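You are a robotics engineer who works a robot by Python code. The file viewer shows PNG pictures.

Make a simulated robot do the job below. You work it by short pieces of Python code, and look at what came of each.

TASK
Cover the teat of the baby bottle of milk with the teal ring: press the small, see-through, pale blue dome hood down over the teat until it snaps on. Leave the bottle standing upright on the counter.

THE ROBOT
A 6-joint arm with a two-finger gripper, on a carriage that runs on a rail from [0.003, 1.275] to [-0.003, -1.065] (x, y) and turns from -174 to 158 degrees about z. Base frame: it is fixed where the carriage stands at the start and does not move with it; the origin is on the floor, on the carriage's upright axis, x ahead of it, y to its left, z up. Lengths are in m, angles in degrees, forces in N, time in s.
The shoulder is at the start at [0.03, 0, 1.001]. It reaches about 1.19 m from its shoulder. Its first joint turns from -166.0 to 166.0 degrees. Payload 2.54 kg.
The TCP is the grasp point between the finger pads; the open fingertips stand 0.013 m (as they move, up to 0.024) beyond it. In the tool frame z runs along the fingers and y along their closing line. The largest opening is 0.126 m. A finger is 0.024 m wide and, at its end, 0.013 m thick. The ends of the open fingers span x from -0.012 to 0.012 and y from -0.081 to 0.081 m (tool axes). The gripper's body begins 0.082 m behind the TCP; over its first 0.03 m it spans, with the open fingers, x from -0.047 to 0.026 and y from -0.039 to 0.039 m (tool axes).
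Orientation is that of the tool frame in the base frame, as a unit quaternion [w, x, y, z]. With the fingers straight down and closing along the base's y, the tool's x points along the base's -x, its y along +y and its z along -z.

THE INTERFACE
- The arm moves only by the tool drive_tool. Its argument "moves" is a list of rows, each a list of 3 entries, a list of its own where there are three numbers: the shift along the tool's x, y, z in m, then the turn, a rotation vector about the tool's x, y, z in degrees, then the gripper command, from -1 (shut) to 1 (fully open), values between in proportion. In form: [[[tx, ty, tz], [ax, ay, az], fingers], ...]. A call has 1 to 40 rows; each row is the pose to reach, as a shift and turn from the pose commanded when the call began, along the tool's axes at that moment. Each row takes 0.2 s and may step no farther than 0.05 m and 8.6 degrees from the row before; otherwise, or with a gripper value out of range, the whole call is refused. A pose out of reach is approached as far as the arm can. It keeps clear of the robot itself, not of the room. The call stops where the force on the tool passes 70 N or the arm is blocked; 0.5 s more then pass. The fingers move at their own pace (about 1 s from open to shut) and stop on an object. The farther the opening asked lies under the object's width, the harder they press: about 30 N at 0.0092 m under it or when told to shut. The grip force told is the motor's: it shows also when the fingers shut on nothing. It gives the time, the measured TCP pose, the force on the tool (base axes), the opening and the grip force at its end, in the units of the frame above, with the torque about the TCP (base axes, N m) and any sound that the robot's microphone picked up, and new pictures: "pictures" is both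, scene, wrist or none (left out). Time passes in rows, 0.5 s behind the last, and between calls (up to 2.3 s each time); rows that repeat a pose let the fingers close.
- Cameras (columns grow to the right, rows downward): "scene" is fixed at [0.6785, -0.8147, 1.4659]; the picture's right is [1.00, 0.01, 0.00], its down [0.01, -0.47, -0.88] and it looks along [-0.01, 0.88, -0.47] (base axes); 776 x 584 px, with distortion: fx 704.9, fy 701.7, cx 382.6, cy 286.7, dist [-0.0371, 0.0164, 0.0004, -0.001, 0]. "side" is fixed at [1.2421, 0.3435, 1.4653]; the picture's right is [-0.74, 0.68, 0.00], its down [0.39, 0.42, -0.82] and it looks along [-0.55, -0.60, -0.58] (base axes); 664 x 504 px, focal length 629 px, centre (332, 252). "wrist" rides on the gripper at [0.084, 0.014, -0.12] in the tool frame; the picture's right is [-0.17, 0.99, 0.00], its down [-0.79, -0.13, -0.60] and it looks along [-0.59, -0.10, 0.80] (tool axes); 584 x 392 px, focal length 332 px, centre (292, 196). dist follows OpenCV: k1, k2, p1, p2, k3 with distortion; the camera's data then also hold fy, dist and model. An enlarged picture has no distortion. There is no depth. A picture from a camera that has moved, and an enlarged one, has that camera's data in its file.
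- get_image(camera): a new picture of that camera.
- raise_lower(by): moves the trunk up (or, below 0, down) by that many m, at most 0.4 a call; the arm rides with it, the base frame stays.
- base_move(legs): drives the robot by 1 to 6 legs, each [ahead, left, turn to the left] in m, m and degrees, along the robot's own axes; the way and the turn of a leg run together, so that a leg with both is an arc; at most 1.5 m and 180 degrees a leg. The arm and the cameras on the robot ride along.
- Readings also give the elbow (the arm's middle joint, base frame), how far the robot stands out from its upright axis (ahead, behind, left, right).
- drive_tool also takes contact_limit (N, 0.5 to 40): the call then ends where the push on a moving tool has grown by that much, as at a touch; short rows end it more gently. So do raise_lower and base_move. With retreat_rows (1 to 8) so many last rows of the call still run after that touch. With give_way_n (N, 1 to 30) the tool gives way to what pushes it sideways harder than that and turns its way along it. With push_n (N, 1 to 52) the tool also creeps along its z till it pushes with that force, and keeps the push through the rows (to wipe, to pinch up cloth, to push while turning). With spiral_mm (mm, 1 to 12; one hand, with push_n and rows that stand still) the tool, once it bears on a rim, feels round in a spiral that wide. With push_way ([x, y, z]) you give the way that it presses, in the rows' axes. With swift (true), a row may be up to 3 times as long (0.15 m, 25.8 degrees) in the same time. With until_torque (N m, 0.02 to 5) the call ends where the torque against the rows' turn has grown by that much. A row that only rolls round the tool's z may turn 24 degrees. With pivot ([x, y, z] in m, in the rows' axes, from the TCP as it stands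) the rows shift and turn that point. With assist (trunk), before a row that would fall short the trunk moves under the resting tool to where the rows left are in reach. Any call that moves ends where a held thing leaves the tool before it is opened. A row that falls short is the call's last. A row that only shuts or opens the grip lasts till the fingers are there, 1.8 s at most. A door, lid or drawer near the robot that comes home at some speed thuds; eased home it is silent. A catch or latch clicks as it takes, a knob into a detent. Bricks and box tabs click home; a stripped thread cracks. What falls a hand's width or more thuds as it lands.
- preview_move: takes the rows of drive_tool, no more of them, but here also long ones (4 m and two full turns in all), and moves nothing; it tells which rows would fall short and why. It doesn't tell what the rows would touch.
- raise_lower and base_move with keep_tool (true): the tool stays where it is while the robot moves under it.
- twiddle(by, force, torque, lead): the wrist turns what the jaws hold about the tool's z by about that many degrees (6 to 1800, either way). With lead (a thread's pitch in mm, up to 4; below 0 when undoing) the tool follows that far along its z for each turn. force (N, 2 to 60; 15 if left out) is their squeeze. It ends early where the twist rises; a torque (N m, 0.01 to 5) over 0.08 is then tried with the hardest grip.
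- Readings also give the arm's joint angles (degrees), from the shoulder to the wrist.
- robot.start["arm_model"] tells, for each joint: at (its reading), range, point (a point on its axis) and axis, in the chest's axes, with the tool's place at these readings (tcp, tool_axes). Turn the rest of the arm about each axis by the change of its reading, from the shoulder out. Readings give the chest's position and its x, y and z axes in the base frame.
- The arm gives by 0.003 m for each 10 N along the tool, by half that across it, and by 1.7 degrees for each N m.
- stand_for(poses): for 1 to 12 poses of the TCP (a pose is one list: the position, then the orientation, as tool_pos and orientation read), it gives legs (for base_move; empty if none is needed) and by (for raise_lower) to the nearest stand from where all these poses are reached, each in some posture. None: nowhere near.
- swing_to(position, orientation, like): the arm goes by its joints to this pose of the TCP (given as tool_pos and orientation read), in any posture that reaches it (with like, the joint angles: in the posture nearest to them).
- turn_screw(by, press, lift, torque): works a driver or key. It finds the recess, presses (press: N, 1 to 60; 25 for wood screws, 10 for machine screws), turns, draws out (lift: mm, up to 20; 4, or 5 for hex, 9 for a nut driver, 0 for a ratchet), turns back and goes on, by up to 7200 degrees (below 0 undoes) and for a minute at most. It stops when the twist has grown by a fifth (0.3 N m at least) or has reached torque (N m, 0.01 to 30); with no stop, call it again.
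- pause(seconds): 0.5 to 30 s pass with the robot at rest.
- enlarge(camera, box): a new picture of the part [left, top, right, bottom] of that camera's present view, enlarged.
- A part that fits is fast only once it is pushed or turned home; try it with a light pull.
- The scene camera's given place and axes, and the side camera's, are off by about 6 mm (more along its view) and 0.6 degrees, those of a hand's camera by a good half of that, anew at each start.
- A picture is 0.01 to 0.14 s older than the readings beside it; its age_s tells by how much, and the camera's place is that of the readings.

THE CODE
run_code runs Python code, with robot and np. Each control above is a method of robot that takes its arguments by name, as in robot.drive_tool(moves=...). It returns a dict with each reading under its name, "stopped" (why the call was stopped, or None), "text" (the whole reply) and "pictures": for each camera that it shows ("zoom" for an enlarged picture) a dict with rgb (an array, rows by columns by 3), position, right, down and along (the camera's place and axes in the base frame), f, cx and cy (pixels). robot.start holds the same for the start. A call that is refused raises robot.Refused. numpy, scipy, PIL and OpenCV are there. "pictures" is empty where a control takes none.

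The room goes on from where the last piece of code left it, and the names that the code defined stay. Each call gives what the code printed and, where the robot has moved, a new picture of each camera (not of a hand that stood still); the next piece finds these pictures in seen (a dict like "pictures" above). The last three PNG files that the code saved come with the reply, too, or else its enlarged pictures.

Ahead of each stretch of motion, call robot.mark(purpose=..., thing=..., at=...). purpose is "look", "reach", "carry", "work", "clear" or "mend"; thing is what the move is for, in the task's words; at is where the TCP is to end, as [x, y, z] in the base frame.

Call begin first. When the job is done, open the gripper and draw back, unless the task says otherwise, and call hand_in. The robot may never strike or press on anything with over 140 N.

Request:
begin()

```text
The code runs in /workdir/runs/start0.
time: 0.0
tool_pos: [0.4086, -0.2785, 1.1478]
orientation: [0.0, 0.0, 1.0, 0.0]
contact_force: [0.1, -0.5, 0.8]
ft_torque: [-0.01, 0.02, -0.01]
grip_width: 0.1249
grasp_force: 0.1
joint angles: [36.2, -5.0, 0.0, 98.7, 0.0, 90.0, -36.2]
elbow: [-0.0023, 0.0213, 1.4456]
trunk travel left (down, up): [-0.221, 0.269]
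robot x, y, heading: [-0.0007, 0.0037, 0.0]
stands out: [0.461, 0.237, 1.505, 1.296]
chest position: [-0.0009, -0.0001, 1.0009]
chest axes: [[1.0, 0.0, 0.0], [0.0, 1.0, 0.0], [0.0, 0.0, 1.0]]
at 0 s; pictures: scene, wrist, side
```

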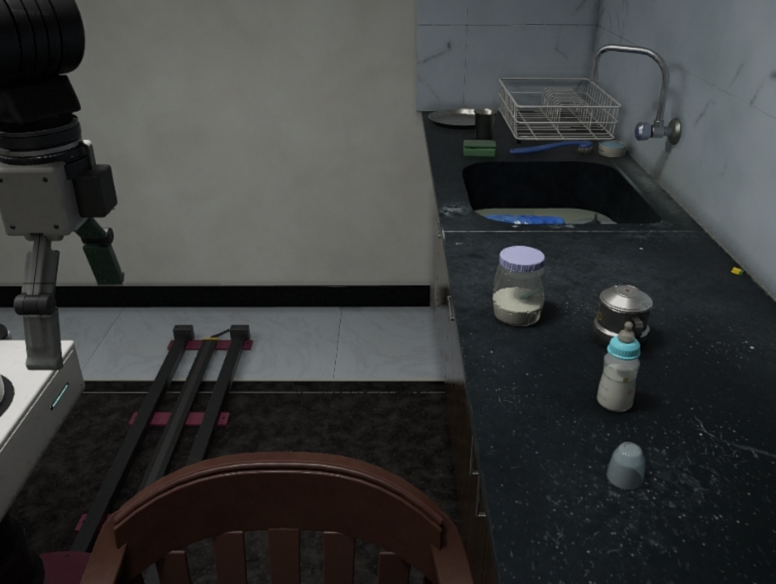

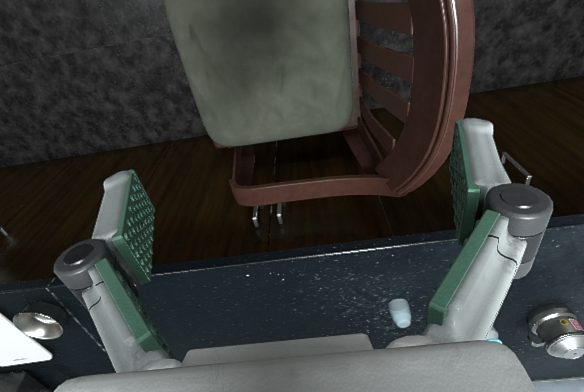

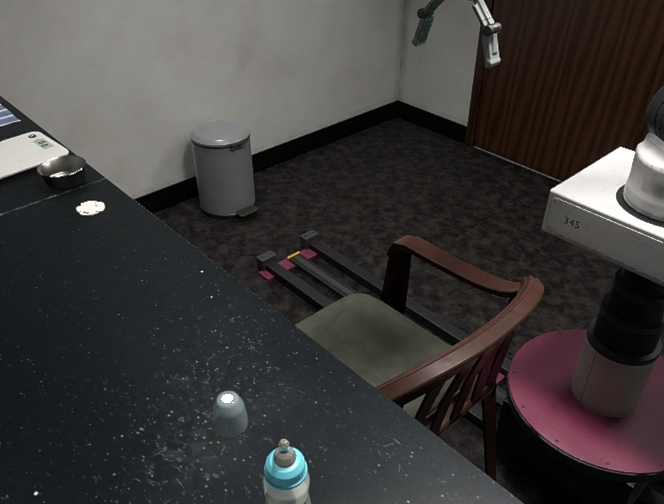

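```python
import pickle
from PIL import Image
print({k:v for k,v in robot.start.items() if k!='pictures'})
for k,p in robot.start['pictures'].items():
    print(k,{a:b for a,b in p.items() if a!='rgb'})
z1=robot.enlarge(camera='scene',box=[560,305,690,425])['pictures']['zoom']
z2=robot.enlarge(camera='scene',box=[565,415,695,510])['pictures']['zoom']
z3=robot.enlarge(camera='side',box=[190,375,340,504])['pictures']['zoom']
for z in (z1,z2,z3): print(z['rgb'].shape,{a:b for a,b in z.items() if a!='rgb'})
```

```text
{'stopped': None, 'text': 'time: 0.0\ntool_pos: [0.4086, -0.2785, 1.1478]\norientation: [0.0, 0.0, 1.0, 0.0]\ncontact_force: [0.1, -0.5, 0.8]\nft_torque: [-0.01, 0.02, -0.01]\ngrip_width: 0.1249\ngrasp_force: 0.1\njoint angles: [36.2, -5.0, 0.0, 98.7, 0.0, 90.0, -36.2]\nelbow: [-0.0023, 0.0213, 1.4456]\ntrunk travel left (down, up): [-0.221, 0.269]\nrobot x, y, heading: [-0.0007, 0.0037, 0.0]\nstands out: [0.461, 0.237, 1.505, 1.296]\nchest position: [-0.0009, -0.0001, 1.0009]\nchest axes: [[1.0, 0.0, 0.0], [0.0, 1.0, 0.0], [0.0, 0.0, 1.0]]', 'time': 0.0, 'tool_pos': [0.4086, -0.2785, 1.1478], 'orientation': [0.0, 0.0, 1.0, 0.0], 'contact_force': [0.1, -0.5, 0.8], 'ft_torque': [-0.01, 0.02, -0.01], 'grip_width': 0.1249, 'grasp_force': 0.1, 'joint angles': [36.2, -5.0, 0.0, 98.7, 0.0, 90.0, -36.2], 'elbow': [-0.0023, 0.0213, 1.4456], 'trunk travel left (down, up)': [-0.221, 0.269], 'robot x, y, heading': [-0.0007, 0.0037, 0.0], 'stands out': [0.461, 0.237, 1.505, 1.296], 'chest position': [-0.0009, -0.0001, 1.0009], 'chest axes': [[1.0, 0.0, 0.0], [0.0, 1.0, 0.0], [0.0, 0.0, 1.0]], 'arm_model': {'at': [36.23, -5.02, 0.0, 98.7, 0.0, 90.0, -36.23], 'range': [[-164.0, 164.0], [-52.0, 84.0], [0.0, 0.0], [28.0, 167.0], [-164.0, 164.0], [-115.0, 115.0], [-172.0, 172.0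]], 'point': [[0.03, 0.0, -0.178], [0.03, 0.0, 0.0], [0.0205, 0.0069, 0.1336], [-0.0015, 0.0231, 0.4455], [0.3276, -0.2181, 0.3831], [0.4083, -0.2772, 0.3831], [0.4083, -0.2772, 0.3181]], 'axis': [[0.0, 0.0, -1.0], [0.0, 0.0, 0.0], [0.0, 0.0, 0.0], [0.0, 0.0, 0.0], [0.8066, -0.5911, 0.0], [0.591, 0.8066, 0.0], [0.0, -0.0001, -1.0]], 'slides': [False, False, False, False, False, False, False], 'tcp': [0.4083, -0.2772, 0.1474], 'tool_axes': [[-1.0, 0.0, 0.0], [0.0, 1.0, -0.0001], [0.0, -0.0001, -1.0]]}}
scene {'position': array([ 0.6785, -0.8147,  1.4659]), 'right': array([0.9999, 0.0122, 0.    ]), 'down': array([ 0.0058, -0.47  , -0.8826]), 'along': array([-0.0108,  0.8826, -0.47  ]), 'f': 704.9, 'cx': 382.6, 'cy': 286.7, 'fy': 701.7, 'dist': array([-0.0371,  0.0164,  0.0004, -0.001 ,  0.    ]), 'model': 'radial', 'age_s': 0.037}
wrist {'position': array([ 0.3254, -0.2631,  1.2689]), 'right': array([1.658e-01, 9.862e-01, 9.000e-04]), 'down': array([ 0.7904, -0.1334,  0.5979]), 'along': array([ 0.5897, -0.0984, -0.8016]), 'f': 331.5, 'cx': 292.0, 'cy': 196.0, 'age_s': 0.047}
side {'position': array([1.2421, 0.3435, 1.4653]), 'right': array([-0.737 ,  0.6759,  0.    ]), 'down': array([ 0.3889,  0.424 , -0.8179]), 'along': array([-0.5529, -0.6028, -0.5753]), 'f': 628.7, 'cx': 332.0, 'cy': 252.0, 'age_s': 0.042}
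(584, 776, 3) {'position': array([ 0.6785, -0.8147,  1.4659]), 'right': array([0.9999, 0.0122, 0.    ]), 'down': array([ 0.0058, -0.47  , -0.8826]), 'along': array([-0.0108,  0.8826, -0.47  ]), 'f': 3381.7, 'cx': -783.1, 'cy': -88.3, 'age_s': 0.037}
(584, 776, 3) {'position': array([ 0.6785, -0.8147,  1.4659]), 'right': array([0.9999, 0.0122, 0.    ]), 'down': array([ 0.0058, -0.47  , -0.8826]), 'along': array([-0.0108,  0.8826, -0.47  ]), 'f': 4122.8, 'cx': -1071.7, 'cy': -749.2, 'age_s': 0.037}
(504, 664, 3) {'position': array([1.2421, 0.3435, 1.4653]), 'right': array([-0.737 ,  0.6759,  0.    ]), 'down': array([ 0.3889,  0.424 , -0.8179]), 'along': array([-0.5529, -0.6028, -0.5753]), 'f': 2456.4, 'cx': 593.8, 'cy': -480.6, 'age_s': 0.042}
at 0 s; pictures: 002_zoom.png, 003_zoom.png, 004_zoom.png
```

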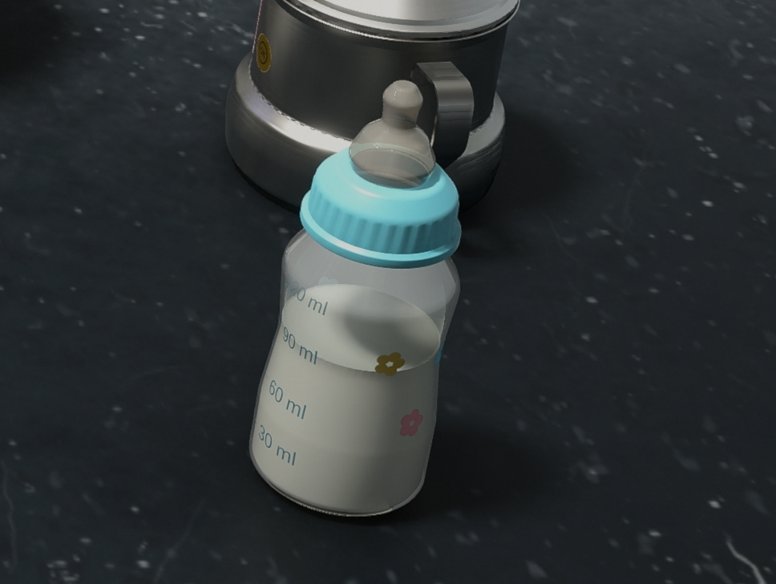

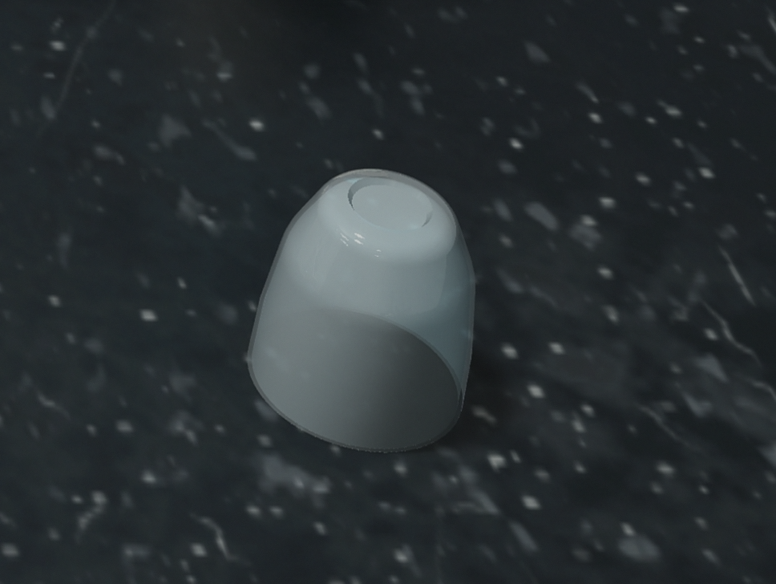

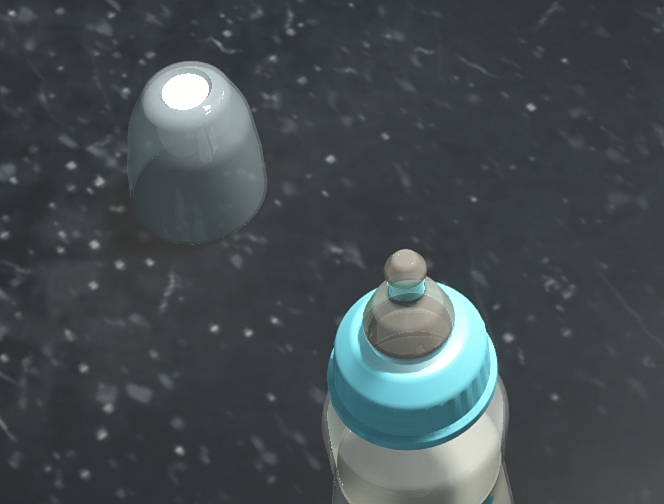

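```python
def ray(p,u,v):
    d=np.array(p['along'])+np.array(p['right'])*(u-p['cx'])/p['f']+np.array(p['down'])*(v-p['cy'])/p.get('fy',p['f'])
    return np.array(p['position']),d/np.linalg.norm(d)
def tri(*rs):
    A=np.zeros((3,3));b=np.zeros(3)
    for o,d in rs:
        M=np.eye(3)-np.outer(d,d);A+=M;b+=M@o
    x=np.linalg.solve(A,b)
    return x,[np.linalg.norm(np.cross(x-o,d)) for o,d in rs]
def proj(p,X):
    X=np.atleast_2d(X)-np.array(p['position'])
    z=X@np.array(p['along'])
    return np.stack([p['cx']+p['f']*(X@np.array(p['right']))/z,p['cy']+p.get('fy',p['f'])*(X@np.array(p['down']))/z],-1)
def onz(p,u,v,z):
    o,d=ray(p,u,v);return o+d*(z-o[2])/d[2]
print('hood top',tri(ray(z2,390,203),ray(z3,186,89)))
print('teat ball',tri(ray(z1,402,99),ray(z3,405,269)))
z4=robot.enlarge(camera='side',box=[190,383,270,443])['pictures']['zoom']
z5=robot.enlarge(camera='side',box=[235,428,335,504])['pictures']['zoom']
z6=robot.enlarge(camera='wrist',box=[360,280,440,340])['pictures']['zoom']
for z in (z4,z5,z6): print(z['rgb'].shape,{a:b for a,b in z.items() if a!='rgb'})
```

```text
hood top (array([ 0.98026005, -0.13230656,  0.87543395]), [np.float64(0.000675278689364515), np.float64(0.0006752786893646319)])
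teat ball (array([1.01021024, 0.02256428, 0.9608252 ]), [np.float64(0.0010259248797597836), np.float64(0.001025924879759405)])
(504, 664, 3) {'position': array([1.2421, 0.3435, 1.4653]), 'right': array([-0.737 ,  0.6759,  0.    ]), 'down': array([ 0.3889,  0.424 , -0.8179]), 'along': array([-0.5529, -0.6028, -0.5753]), 'f': 5218.4, 'cx': 1178.6, 'cy': -1084.3, 'age_s': 0.042}
(504, 664, 3) {'position': array([1.2421, 0.3435, 1.4653]), 'right': array([-0.737 ,  0.6759,  0.    ]), 'down': array([ 0.3889,  0.424 , -0.8179]), 'along': array([-0.5529, -0.6028, -0.5753]), 'f': 4169.4, 'cx': 643.7, 'cy': -1167.2, 'age_s': 0.042}
(392, 584, 3) {'position': array([ 0.3254, -0.2631,  1.2689]), 'right': array([1.658e-01, 9.862e-01, 9.000e-04]), 'down': array([ 0.7904, -0.1334,  0.5979]), 'along': array([ 0.5897, -0.0984, -0.8016]), 'f': 2165.8, 'cx': -413.6, 'cy': -548.8, 'age_s': 0.047}
at 0 s; pictures: 005_zoom.png, 006_zoom.png, 007_zoom.png
```

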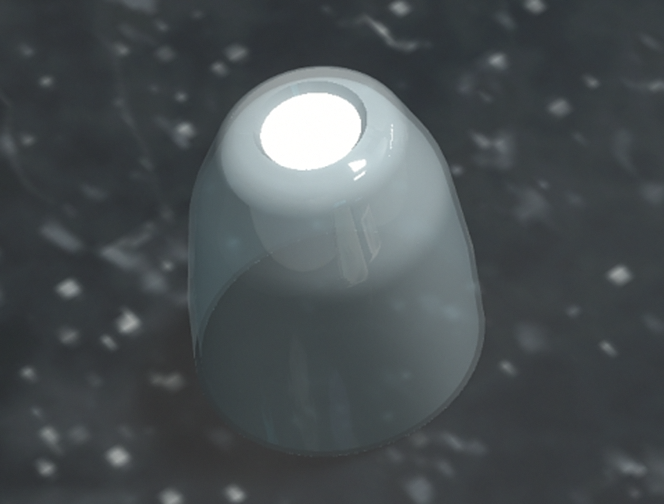

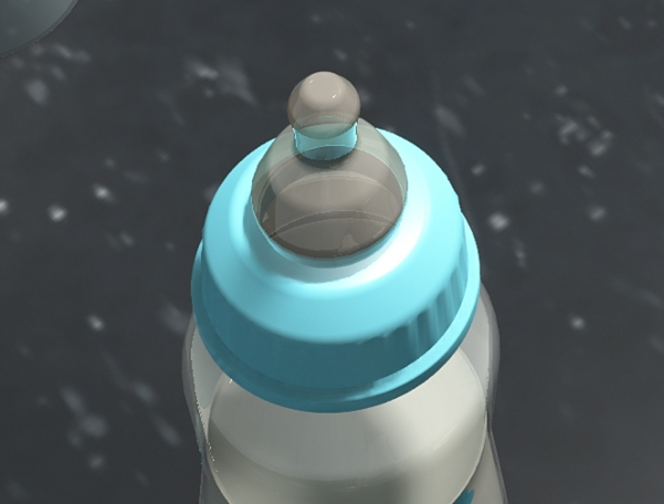

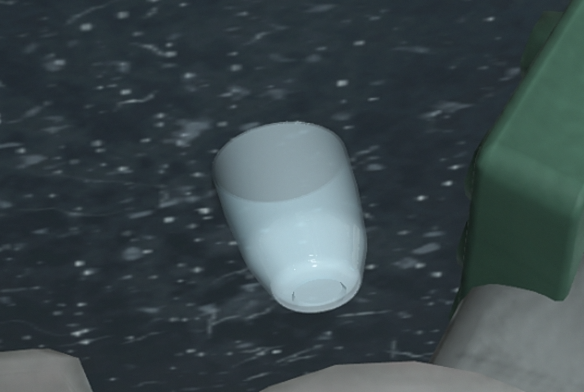

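```python
from scipy.optimize import least_squares
from scipy.spatial.transform import Rotation as R
import cv2
print('hood top 3',tri(ray(z2,390,203),ray(z4,310,125),ray(z6,319,293)))
def circ(c,r,n=360):
    t=np.linspace(0,2*np.pi,n,endpoint=False)
    return np.array(c)+r*np.stack([np.cos(t),np.sin(t),0*t],-1)
def fitc(p,pts,z):
    P=np.array([onz(p,u,v,z) for u,v in pts])[:,:2]
    s=least_squares(lambda x:np.linalg.norm(P-x[:2],axis=1)-x[2],[*P.mean(0),0.02])
    return s.x,np.abs(s.fun).max()
hb2=[(249,362),(256,388),(275,412),(305,433),(345,448),(385,452),(420,447),(447,432),(463,408)]
hb4=[(194,360),(203,398),(230,432),(270,452),(315,458),(370,449),(420,425),(460,390),(481,350),(484,320)]
hb6=[(215,170),(222,150),(245,132),(290,122),(325,128),(346,148)]
for z in (0.815,0.82,0.825,0.83,0.835):
    print(z,fitc(z2,hb2,z),fitc(z4,hb4,z),fitc(z6,hb6,z))
bb=[(250,455),(260,478),(285,499),(320,513),(355,517),(390,511),(415,496),(426,478)]
for z in (0.82,0.825,0.83): print('bottle base',z,fitc(z1,bb,z))
r1=[(300,218),(308,238),(335,256),(370,266),(400,268),(435,262),(455,250),(461,235)]
r5=[(191,285),(198,330),(225,372),(275,403),(335,413),(400,395),(450,353),(477,305),(481,275)]
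for z in (0.91,0.915,0.92,0.925): print('ring',z,fitc(z1,r1,z),fitc(z5,r5,z))
print(robot.stand_for(poses=[[0.98,-0.132,0.85,0,0,1,0],[1.01,0.023,1.03,0,0,1,0],[1.01,0.023,0.93,0,0,1,0]]))
```

```text
hood top 3 (array([ 0.98042286, -0.13454891,  0.87639437]), [np.float64(0.000582339492438616), np.float64(0.002419118213178759), np.float64(0.0026960184856573166)])
0.815 (array([ 0.98637734, -0.12091985,  0.02271134]), np.float64(0.0004182744699369606)) (array([ 0.9749041 , -0.14190331,  0.02249246]), np.float64(0.00040624530798261463)) (array([ 1.00196566, -0.13275929,  0.02237982]), np.float64(0.00025647736376379834))
0.82 (array([ 0.98401233, -0.12624924,  0.02253688]), np.float64(0.0004150614222577613)) (array([ 0.97695851, -0.13817116,  0.02231952]), np.float64(0.0004031217860272912)) (array([ 0.99451286, -0.13419507,  0.02213329]), np.float64(0.0002536521008801515))
0.825 (array([ 0.98164732, -0.13157863,  0.02236242]), np.float64(0.0004118483747892164)) (array([ 0.97901291, -0.13443901,  0.02214658]), np.float64(0.00039999826409729475)) (array([ 0.98706005, -0.13563086,  0.02188676]), np.float64(0.00025082683796501595))
0.83 (array([ 0.97928231, -0.13690802,  0.02218795]), np.float64(0.00040863532712128586)) (array([ 0.98106732, -0.13070686,  0.02197364]), np.float64(0.00039687474213274607)) (array([ 0.97960725, -0.13706665,  0.02164023]), np.float64(0.0002480015750290325))
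0.835 (array([ 0.97691729, -0.14223741,  0.02201349]), np.float64(0.0004054222795371737)) (array([ 0.98312172, -0.12697471,  0.0218007 ]), np.float64(0.00039375122018022943)) (array([ 0.97215444, -0.13850243,  0.0213937 ]), np.float64(0.00024517631214535096))
bottle base 0.82 (array([1.01571773, 0.03680248, 0.02607968]), np.float64(0.0009821263408167531))
bottle base 0.825 (array([1.01310728, 0.03021089, 0.02587779]), np.float64(0.0009745235668281067))
bottle base 0.83 (array([1.01049683, 0.02361929, 0.0256759 ]), np.float64(0.0009669207926789845))
ring 0.91 (array([1.01380928, 0.03476614, 0.02313208]), np.float64(0.0008618417328038024)) (array([1.00762449, 0.01729621, 0.02232033]), np.float64(0.00040470430872847213))
ring 0.915 (array([1.01079336, 0.02712568, 0.02292402]), np.float64(0.0008540899624090575)) (array([1.00973574, 0.02023339, 0.02211936]), np.float64(0.0004010602936499845))
ring 0.92 (array([1.00777745, 0.01948522, 0.02271596]), np.float64(0.0008463381923635854)) (array([1.01184699, 0.02317058, 0.02191838]), np.float64(0.00039741627858293563))
ring 0.925 (array([1.00476153, 0.01184477, 0.0225079 ]), np.float64(0.0008385864222838282)) (array([1.01395825, 0.02610776, 0.02171741]), np.float64(0.00039377226349912933))
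{'stopped': None, 'text': 'legs: None\nby: None', 'legs': None, 'by': None, 'pictures': {}}
at 0 s; pictures: scene, wrist, side
```

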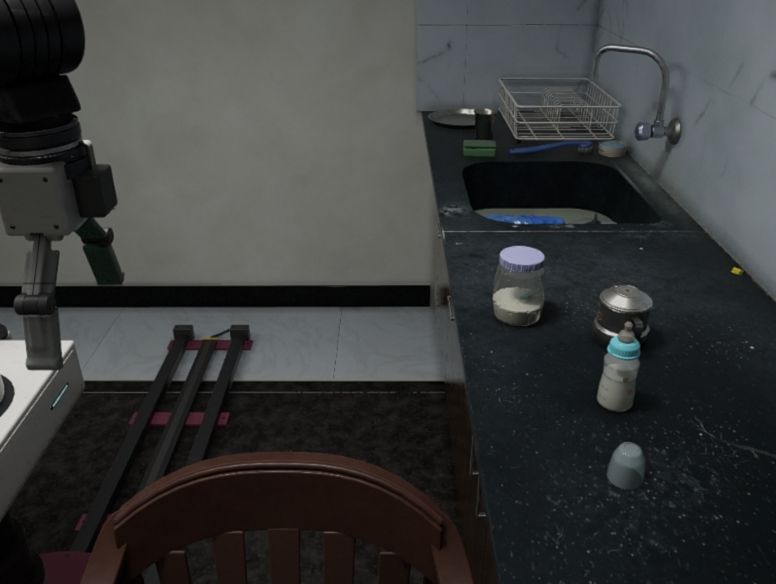

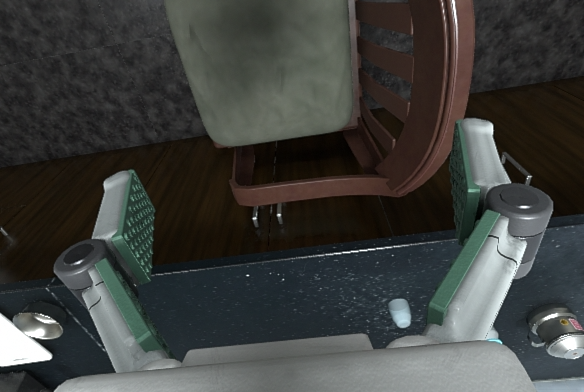

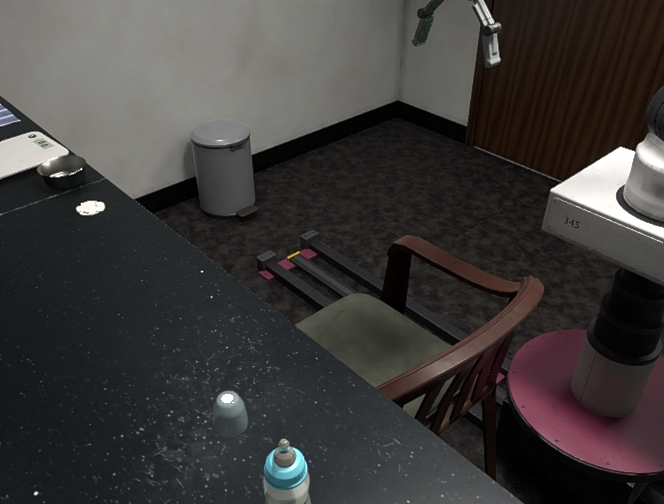

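```python
def Rt(th,yaw=0):
    return R.from_euler('z',yaw,degrees=True)*R.from_euler('y',180-th,degrees=True)
def quat(r):
    x,y,z,w=r.as_quat();return [w,x,y,z]
def fromq(q): return R.from_quat([q[1],q[2],q[3],q[0]])
print(Rt(30).as_matrix().round(3))
for th in (15,20,25,30,35,40):
    q=quat(Rt(th))
    print(th,robot.stand_for(poses=[[0.98,-0.134,0.858,*q],[1.01,0.023,1.02,*q],[1.01,0.023,0.94,*q]])['text'].replace('\n',' '))
# profile from silhouettes: closest approach of silhouette rays to the axis
def prof(p,pts,c):
    out=[]
    for u,v in pts:
        o,d=ray(p,u,v)
        t=-((o[:2]-c)@d[:2])/(d[:2]@d[:2]);X=o+t*d
        out.append((round((X[2]-0.828)*1000,1),round(np.linalg.norm(X[:2]-c)*1000,1)))
    return out
c2=fitc(z2,hb2,0.828)[0][:2]
print(prof(z2,[(249,355),(253,325),(260,298),(272,264),(285,233),(300,210),(320,189)],c2))
print(prof(z2,[(466,395),(471,360),(474,320),(475,280),(468,250),(458,218)],c2))
S=robot.start['pictures']
print('chair corner',tri(ray(S['side'],533,281),ray(S['scene'],112,520)))
print('counter edge',onz(S['scene'],470,410,0.828),onz(S['side'],380,392,0.828))
print('pot',onz(S['scene'],621,335,0.828),'jar',onz(S['scene'],517,312,0.828))
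```

```text
[[-0.866  0.     0.5  ]
 [ 0.     1.     0.   ]
 [-0.5    0.    -0.866]]
15 legs: None by: None
20 legs: [] by: 0.1
25 legs: [] by: 0.1
30 legs: [] by: 0.1
35 legs: [] by: 0.1
40 legs: [] by: 0.1
[(np.float64(-1.2), np.float64(21.9)), (np.float64(7.3), np.float64(22.3)), (np.float64(15.1), np.float64(22.0)), (np.float64(25.1), np.float64(20.9)), (np.float64(34.3), np.float64(19.6)), (np.float64(41.3), np.float64(17.5)), (np.float64(48.1), np.float64(14.5))]
[(np.float64(4.8), np.float64(22.6)), (np.float64(14.4), np.float64(22.0)), (np.float64(25.2), np.float64(20.8)), (np.float64(35.6), np.float64(19.3)), (np.float64(42.8), np.float64(16.6)), (np.float64(50.2), np.float64(13.3))]
chair corner (array([ 0.29432102, -0.10649225,  0.71423073]), [np.float64(0.0024390205823701812), np.float64(0.002439020582370118)])
counter edge [0.79503675 0.00325567 0.828     ] [ 0.80241356 -0.04083245  0.828     ]
pot [1.07243947 0.21215574 0.828     ] jar [0.90738045 0.28864756 0.828     ]
at 0 s; pictures: scene, wrist, side
```

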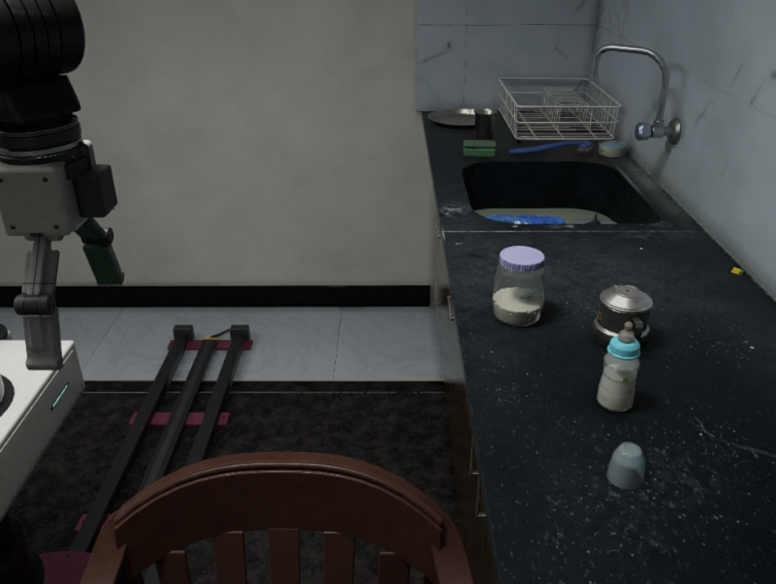

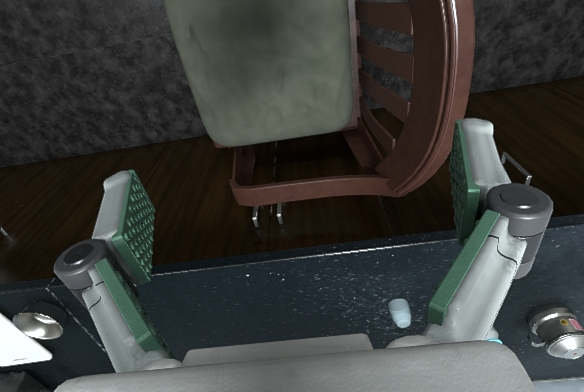

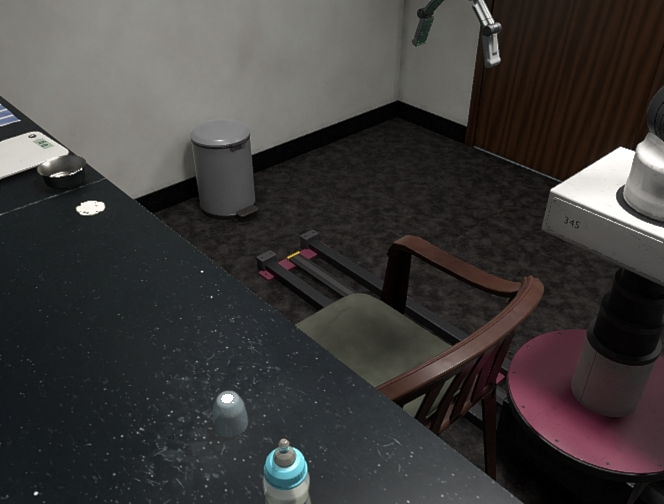

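```python
cur_p=np.array(robot.start['tool_pos']);cur_R=fromq(robot.start['orientation'])
def row(p,r,g,p0=None,R0=None):
    p0=cur_p if p0 is None else p0;R0=cur_R if R0 is None else R0
    return [[float(a) for a in R0.inv().apply(np.array(p)-p0)],[float(a) for a in (R0.inv()*r).as_rotvec(degrees=True)],float(g)]
for th in (25,30,35):
    r=Rt(th)
    rows=[row(p,r,0.3) for p in ([0.93,-0.134,0.93],[0.98,-0.134,0.855],[0.98,-0.134,0.95],[1.01,0.023,1.02],[1.01,0.023,0.94],[0.97,0.023,1.06])]
    print(th,robot.preview_move(moves=rows)['text'])
```

```text
25 every row is in reach
30 every row is in reach
35 every row is in reach
at 0 s; pictures: scene, wrist, side
```

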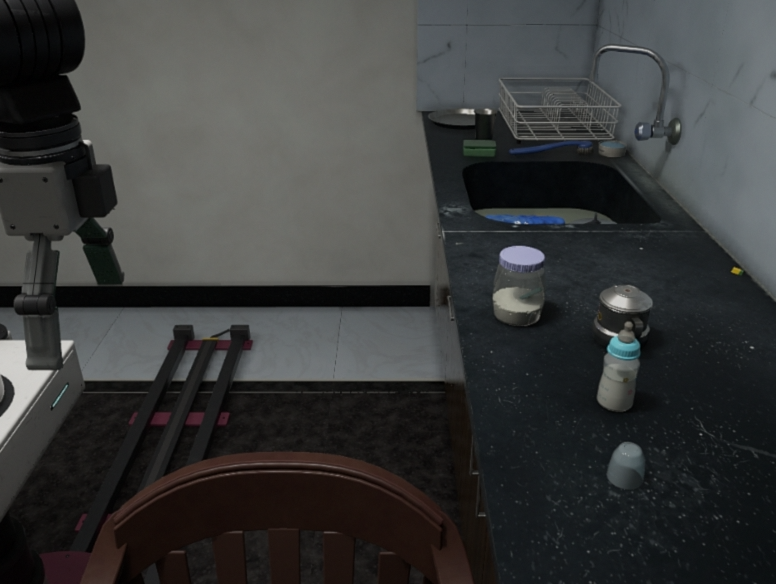

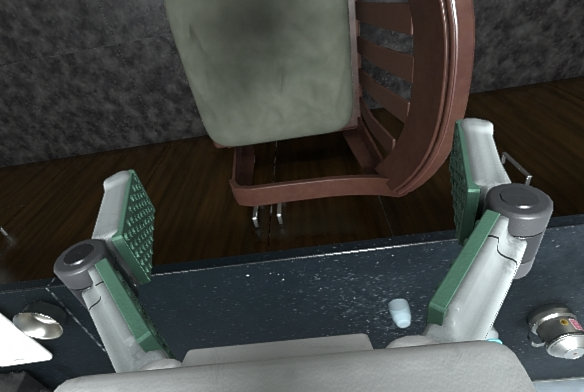

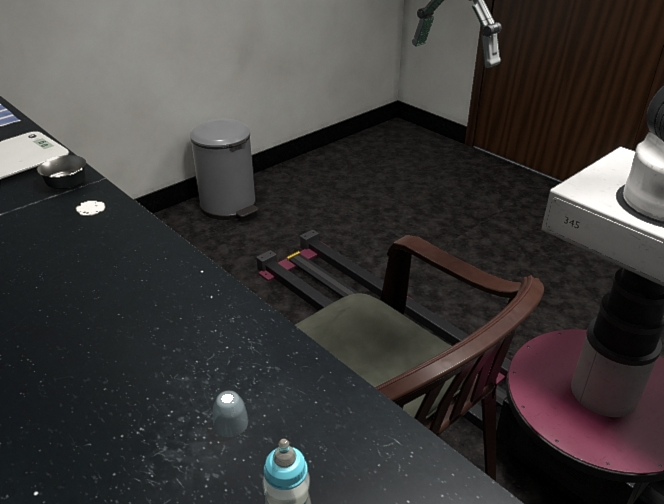

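```python
from scipy.spatial.transform import Slerp
from math import comb
cur_g=1.0
def gw(w): return w/0.063-1
def bez(P,t):
    n=len(P)-1
    return sum(comb(n,i)*np.outer((1-t)**(n-i)*t**i,P[i]) for i in range(n+1))
def path(ctrl,r,g,n):
    P=[cur_p]+[np.array(c,float) for c in ctrl]
    t=np.linspace(0,1,600);B=bez(P,t)
    L=np.r_[0,np.cumsum(np.linalg.norm(np.diff(B,axis=0),axis=1))]
    u=np.arange(1,n+1)/n;s=0.5-0.5*np.cos(np.pi*u)
    pts=np.stack([np.interp(s*L[-1],L,B[:,k]) for k in range(3)],-1)
    sl=Slerp([0,1],R.concatenate([cur_R,r]))
    return [row(p,sl(min(si,1.0)),cur_g+(g-cur_g)*si) for p,si in zip(pts,s)]
def go(ctrl,r,g,n,extra=None,**kw):
    global cur_p,cur_R,cur_g,last
    rows=path(ctrl,r,g,n)+(extra or [])
    last=robot.drive_tool(moves=rows,**kw)
    cur_g=rows[-1][2]
    if last['stopped']: cur_p=np.array(last['tool_pos']);cur_R=fromq(last['orientation'])
    else: cur_p=np.array(ctrl[-1],float);cur_R=r
    print(last['text']);return last
RG=Rt(30);zt=RG.apply([0,0,1])
G=np.array([0.980,-0.134,0.858]);pre=G-0.065*zt
robot.mark(purpose='reach',thing='pale blue dome hood',at=[float(a) for a in G])
r_pre=go([[0.68,-0.19,1.13],pre-0.12*zt,pre],RG,gw(0.075),23)
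```

```text
time: 5.2
tool_pos: [0.9456, -0.1319, 0.9151]
orientation: [0.259, 0.001, 0.966, -0.002]
contact_force: [-0.4, -0.2, 0.0]
ft_torque: [0.03, -0.03, 0.03]
grip_width: 0.0744
grasp_force: 0.0
joint angles: [9.4, 48.9, 0.0, 115.3, 5.3, 60.5, -10.8]
elbow: [0.3609, -0.0557, 1.295]
joints allow a turn about the tool's z of: [180.0, -160.0]
trunk travel left (down, up): [-0.221, 0.269]
robot x, y, heading: [-0.0007, 0.0037, 0.0]
stands out: [0.969, 0.238, 1.505, 1.296]
chest position: [-0.0008, -0.0001, 1.0009]
chest axes: [[1.0, 0.0, -0.0001], [0.0, 1.0, 0.0], [0.0001, 0.0, 1.0]]
at 5 s; pictures: scene, wrist, side
```

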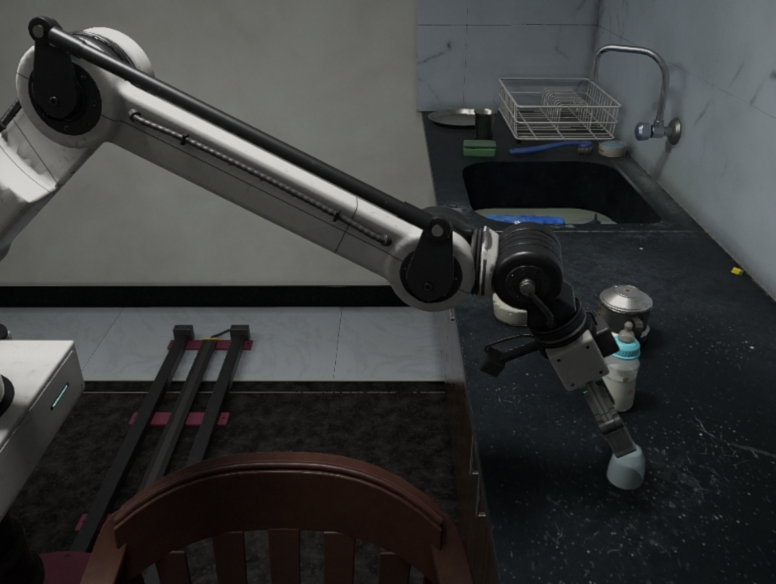

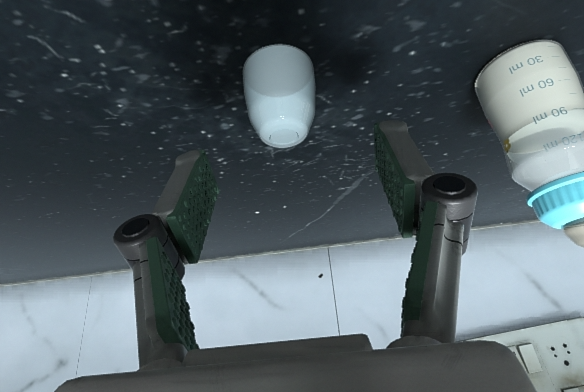

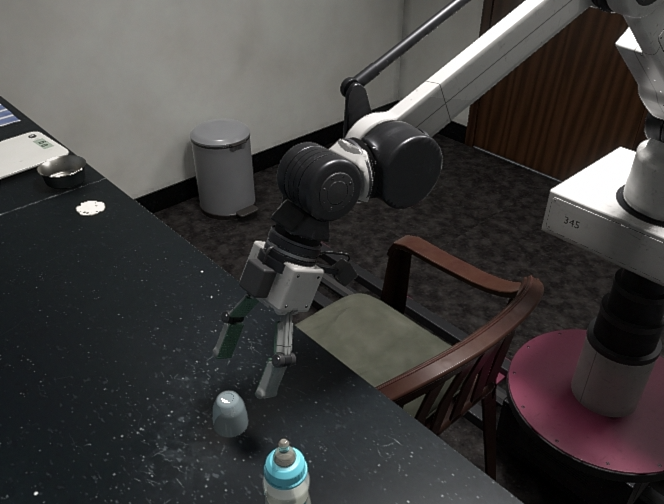

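```python
seen_pre=dict(seen)
def zoom(cam,box,name=None,gamma=1.0):
    z=robot.enlarge(camera=cam,box=box)['pictures']['zoom']
    if name:
        im=(255*(z['rgb']/255.)**gamma).astype(np.uint8);Image.fromarray(im).save(name+'.png')
    return z
a1=zoom('wrist',[160,20,440,208],'a1',0.7)
a2=zoom('scene',[565,400,695,498],'a2',0.55)
a3=zoom('side',[180,335,320,441],'a3',0.7)
for z in (a1,a2,a3): print({a:b for a,b in z.items() if a!='rgb'})
```

```text
{'position': array([ 0.8155, -0.1186,  0.9763]), 'right': array([0.1453, 0.9861, 0.0808]), 'down': array([ 0.3861, -0.1318,  0.913 ]), 'along': array([ 0.911 , -0.1014, -0.3999]), 'f': 691.2, 'cx': 275.3, 'cy': 367.0, 'age_s': 0.041}
{'position': array([ 0.6785, -0.8147,  1.4659]), 'right': array([0.9999, 0.0122, 0.    ]), 'down': array([ 0.0058, -0.47  , -0.8826]), 'along': array([-0.0108,  0.8826, -0.47  ]), 'f': 4106.5, 'cx': -1065.5, 'cy': -665.5, 'age_s': 0.031}
{'position': array([1.2421, 0.3435, 1.4653]), 'right': array([-0.737 ,  0.6759,  0.    ]), 'down': array([ 0.3889,  0.424 , -0.8179]), 'along': array([-0.5529, -0.6028, -0.5753]), 'f': 2981.9, 'cx': 720.9, 'cy': -393.0, 'age_s': 0.036}
at 5 s; pictures: a1.png, a2.png, a3.png
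```

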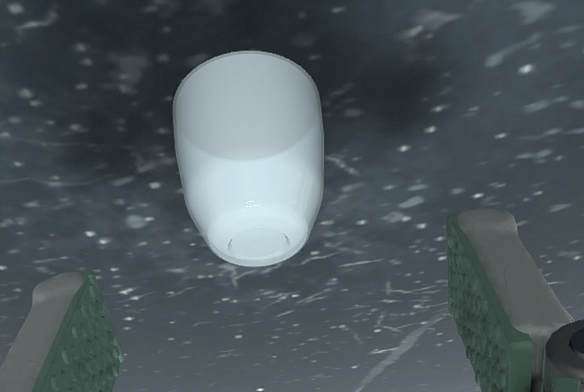

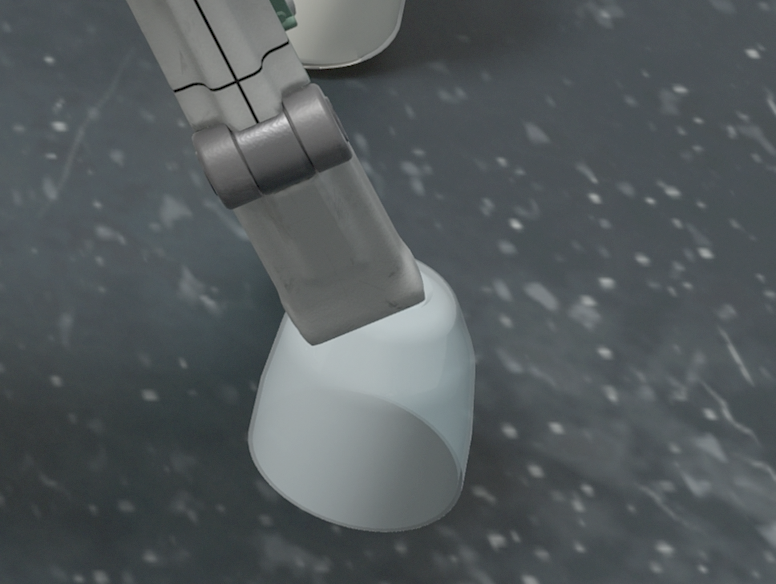

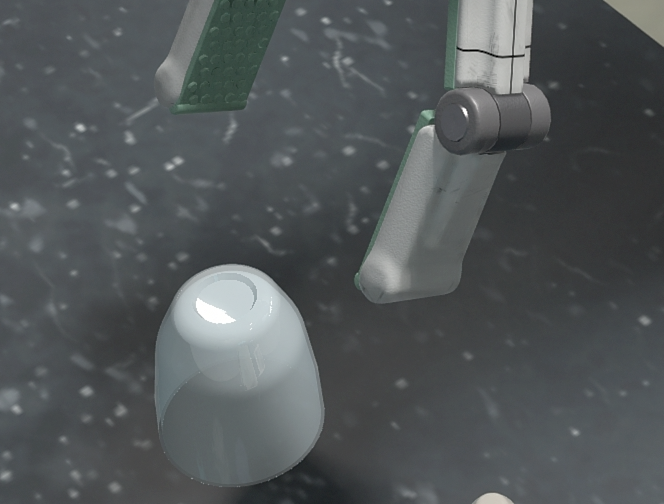

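```python
hb_a1=[(173,105),(180,84),(200,64),(225,53),(250,50),(280,55),(305,72),(319,92)]
for z in (0.824,0.828,0.832): print(z,fitc(a1,hb_a1,z))
print('top',tri(ray(a1,259,243),ray(z2,390,203)),tri(ray(a1,259,243),ray(z4,310,125)))
def draw(p,polys,name,gamma=0.7,sc=1):
    im=np.ascontiguousarray((255*(p['rgb']/255.)**gamma).astype(np.uint8))
    if sc!=1: im=cv2.resize(im,None,fx=sc,fy=sc,interpolation=cv2.INTER_CUBIC)
    for X,col in polys:
        uv=proj(p,X)*sc
        cv2.polylines(im,[np.round(uv*16).astype(np.int32)],True,col,1,cv2.LINE_AA,4)
    Image.fromarray(im).save(name+'.png')
def fingers(rd,tip=0.021):
    p=np.array(rd['tool_pos']);r=fromq(rd['orientation']);w=rd['grip_width']/2
    out=[]
    for s in (-1,1):
        out.append((p+r.apply([[-.012,s*w,tip],[.012,s*w,tip],[.012,s*w,tip-0.04],[-.012,s*w,tip-0.04]]),(255,0,0)))
        out.append((p+r.apply([[-.012,s*w,tip],[.012,s*w,tip],[.012,s*(w+.013),tip],[-.012,s*(w+.013),tip]]),(255,255,0)))
    return out
for z,n in ((a1,'a1'),(a2,'a2'),(a3,'a3')):
    draw(z,fingers(r_pre)+[(circ([0.980,-0.134,0.828],0.0222),(0,255,0))],n)
```

```text
0.824 (array([ 0.97177476, -0.13771957,  0.02170293]), np.float64(0.0003644082126254243))
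0.828 (array([ 0.96767037, -0.13721742,  0.02113292]), np.float64(0.0003548374127892197))
0.832 (array([ 0.96356598, -0.13671526,  0.02056292]), np.float64(0.0003452666129637287))
top (array([ 0.9775745 , -0.1357625 ,  0.87260717]), [np.float64(0.005113873516447429), np.float64(0.00511387351644735)]) (array([ 0.9764394 , -0.13817748,  0.86788644]), [np.float64(0.00023995292664754592), np.float64(0.00023995292664745287)])
at 5 s; pictures: a1.png, a2.png, a3.png
```

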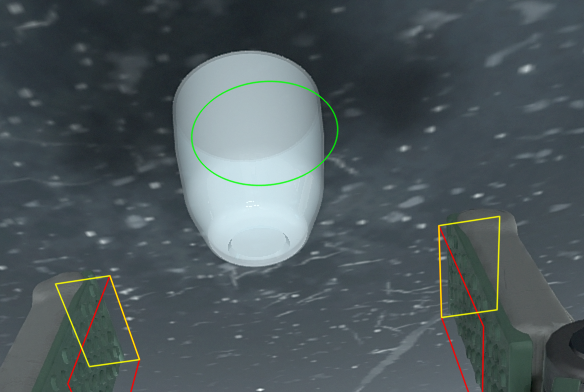

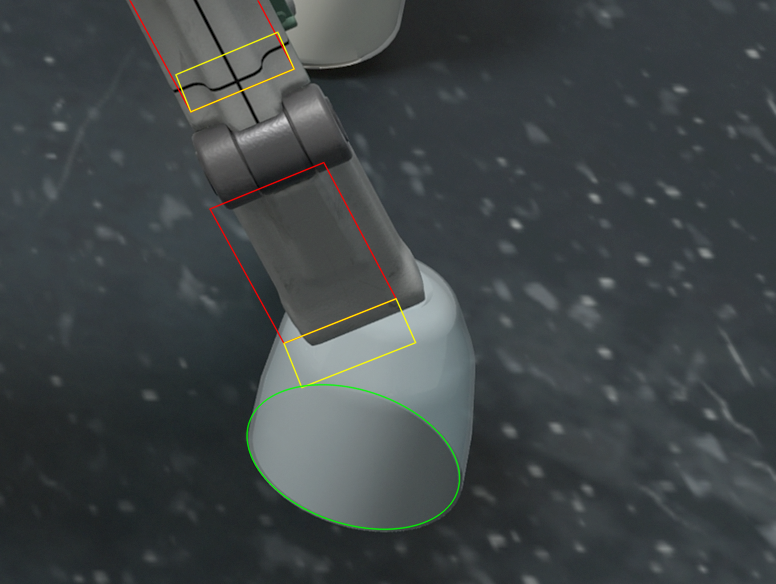

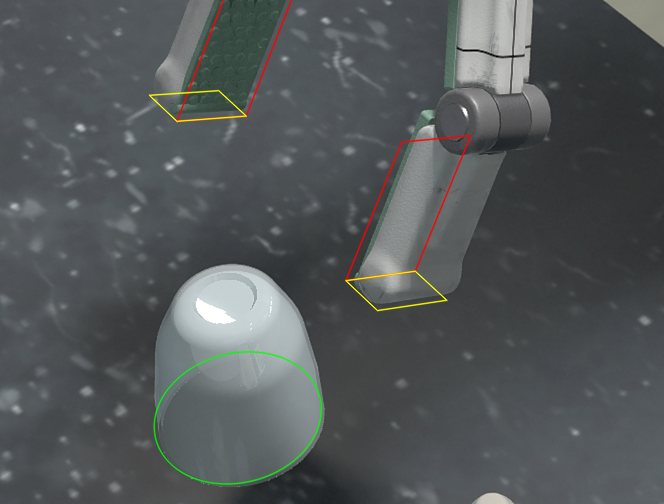

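```python
b1=zoom('wrist',[80,140,260,261],'b1',0.55)
b2=zoom('wrist',[340,110,520,231],'b2',0.55)
b3=zoom('wrist',[400,30,584,260],'b3',0.8)
for z in (b1,b2,b3): print({a:b for a,b in z.items() if a in('f','cx','cy')})
```

```text
{'f': 1074.0, 'cx': 687.2, 'cy': 181.4}
{'f': 1074.0, 'cx': -155.1, 'cy': 278.6}
{'f': 565.0, 'cx': 86.3, 'cy': 282.9}
at 5 s; pictures: b1.png, b2.png, b3.png
```

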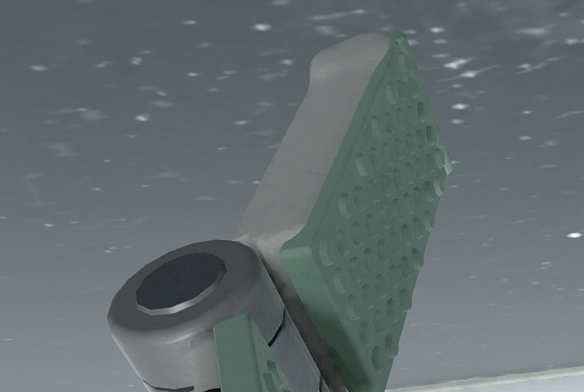

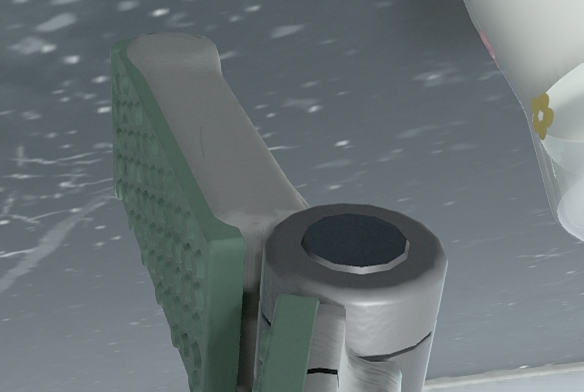

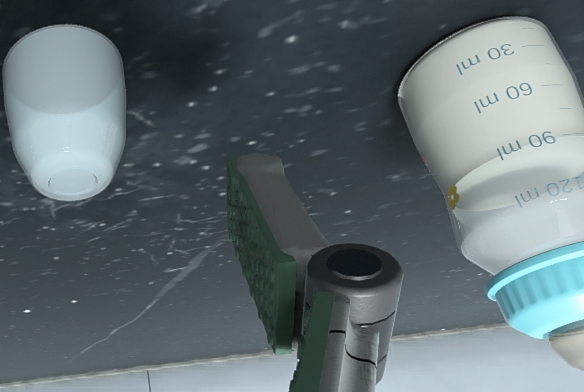

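```python
def adj(p,d,rd=None):
    q=dict(p);dt=np.array(d[:3]);dr=np.array(d[3:])
    if rd is not None:
        r=fromq(rd['orientation']);dt=r.apply(dt);dr=r.apply(dr)
    rr=R.from_rotvec(dr)
    q['position']=np.array(p['position'])+dt
    for k in('right','down','along'): q[k]=rr.apply(np.array(p[k]))
    return q
def cres(p,pts,c,r):
    P=np.array([onz(p,u,v,c[2]) for u,v in pts])[:,:2]
    return np.linalg.norm(P-np.array(c[:2]),axis=1)-r
def pres(p,uv,X):
    dz=(np.array(X)-p['position'])@p['along']
    return (proj(p,X)[0]-np.array(uv))*dz/p['f']
def T(rd,x): return np.array(rd['tool_pos'])+fromq(rd['orientation']).apply(x)
names='hx hy zc hr hh bx by br rr rz tz ka kb kc pa pb pc'.split()
x0=np.r_[np.zeros(18),.978,-.137,.823,.022,.048,1.008,.02,.0257,.0222,.089,.133,.013,.049,-.025,.011,.0375,.021]
def res1(x,v=None):
    sc,si,wr=x[:6],x[6:12],x[12:18];v=dict(zip(names,x[18:]))
    H=[v['hx'],v['hy'],v['zc']];HT=[v['hx'],v['hy'],v['zc']+v['hh']]
    o=[sc[:3]/.005,sc[3:]/.007,si[:3]/.005,si[3:]/.007,wr[:3]/.003,wr[3:]/.004]
    Z1,Z2,A2=adj(z1,sc),adj(z2,sc),adj(a2,sc);Z4,Z5,A3=adj(z4,si),adj(z5,si),adj(a3,si)
    Z6=adj(z6,wr,robot.start);A1,B1,B2,B3=[adj(a,wr,r_pre) for a in(a1,b1,b2,b3)]
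    s=.0004
    o+=[cres(Z2,hb2,H,v['hr'])/s,cres(Z4,hb4,H,v['hr'])/s,cres(A1,hb_a1,H,v['hr'])/s,cres(Z6,hb6,H,v['hr'])/.006]
    o+=[pres(Z2,(390,203),HT)/s,pres(Z4,(310,125),HT)/s,pres(A1,(259,243),HT)/s,pres(Z6,(319,293),HT)/.004]
    B=[v['bx'],v['by'],v['zc']+.001]
    o+=[cres(Z1,bb[1:-1],B,v['br'])/.0007,cres(B3,[(402,78),(420,55),(450,33),(480,20),(512,15),(535,19)],B,v['br'])/.0007]
    Rg=[v['bx'],v['by'],v['zc']+v['rz']]
    o+=[cres(Z1,r1[1:-1],Rg,v['rr'])/.0007,cres(Z5,r5,Rg,v['rr'])/.0007,cres(B3,[(492,279),(515,263),(550,250),(580,246)],Rg,v['rr'])/.002]
    Tt=[v['bx'],v['by'],v['zc']+v['tz']]
    o+=[pres(Z1,(402,99),Tt)/s,pres(Z5,(324,105),Tt)/s]
    k=lambda a,b:T(r_pre,[a*v['ka'],b*v['kb'],v['kc']]);pc=lambda a,b:T(r_pre,[a*v['pa'],b*v['pb'],v['pc']])
    o+=[pres(B1,(180,281),k(1,-1))/.0003,pres(B2,(355,240),k(1,1))/.0003,pres(A3,(455,122),k(-1,1))/s,pres(A2,(272,145),k(0,-1))/.0007]
    o+=[pres(B1,(402,32),pc(1,-1))/s,pres(B2,(114,42),pc(1,1))/s,pres(B1,(451,168),pc(-1,-1))/.0007,pres(B2,(115,195),pc(-1,1))/.0007,pres(A3,(178,113),pc(-1,-1))/.0007,pres(A3,(245,108),pc(1,-1))/.0007]
    o+=[[(v['pb']-.0378)/.0007,(v['pa']-.0115)/.0007,(v['pc']-.021)/.0015]]
    return np.concatenate(o)
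s1=least_squares(res1,x0,x_scale=1e-3)
sd=np.sqrt(np.diag(np.linalg.inv(s1.jac.T@s1.jac)))
print(s1.cost,len(s1.fun),(s1.x[:18]*1000).round(1))
for n,a,b in zip(names,s1.x[18:],sd[18:]): print(n,round(a,4),round(b,4))
```

```text
22.631622541645065 117 [-1.1  4.1 -5.1 -3.6  8.8 -8.7  1.3  0.7  0.1 -0.2 -0.2  0.3 -4.3  0.3
  2.1 -0.2  8.8  0.1]
hx 0.9785 0.0008
hy -0.1377 0.0003
zc 0.82 0.0013
hr 0.0223 0.0002
hh 0.0484 0.0004
bx 1.0089 0.001
by 0.0175 0.0008
br 0.0237 0.0004
rr 0.0224 0.0003
rz 0.0895 0.0006
tz 0.1327 0.0008
ka 0.0135 0.0005
kb 0.0511 0.0004
kc -0.0321 0.0014
pa 0.0121 0.0003
pb 0.0391 0.0003
pc 0.0208 0.0013
at 5 s; pictures: none, as the robot has not moved
```

```python
G=cur_p+np.array([0.031,-0.0058,-0.064])
robot.mark(purpose='reach',thing='pale blue dome hood',at=[float(a) for a in G])
r_g0=go([G],RG,gw(0.062),7)
c1=zoom('wrist',[130,100,450,315],'a1',0.7)
c2=zoom('scene',[565,420,695,518],'a2',0.55)
c3=zoom('side',[165,360,305,466],'a3',0.7)
```

```text
time: 6.9
tool_pos: [0.9779, -0.1397, 0.8519]
orientation: [0.259, 0.001, 0.966, -0.002]
contact_force: [-0.5, 0.6, -1.0]
ft_torque: [0.01, 0.02, -0.04]
grip_width: 0.0616
grasp_force: 0.0
joint angles: [9.5, 57.0, 0.0, 117.3, 5.4, 60.5, -10.9]
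elbow: [0.399, -0.0623, 1.2443]
joints allow a turn about the tool's z of: [180.0, -160.0]
trunk travel left (down, up): [-0.221, 0.269]
robot x, y, heading: [-0.0007, 0.0037, 0.0]
stands out: [1.001, 0.238, 1.505, 1.296]
chest position: [-0.0009, -0.0001, 1.0009]
chest axes: [[1.0, 0.0, 0.0], [0.0, 1.0, 0.0], [0.0, 0.0, 1.0]]
at 7 s; pictures: scene, wrist, side, a1.png, a2.png, a3.png
```

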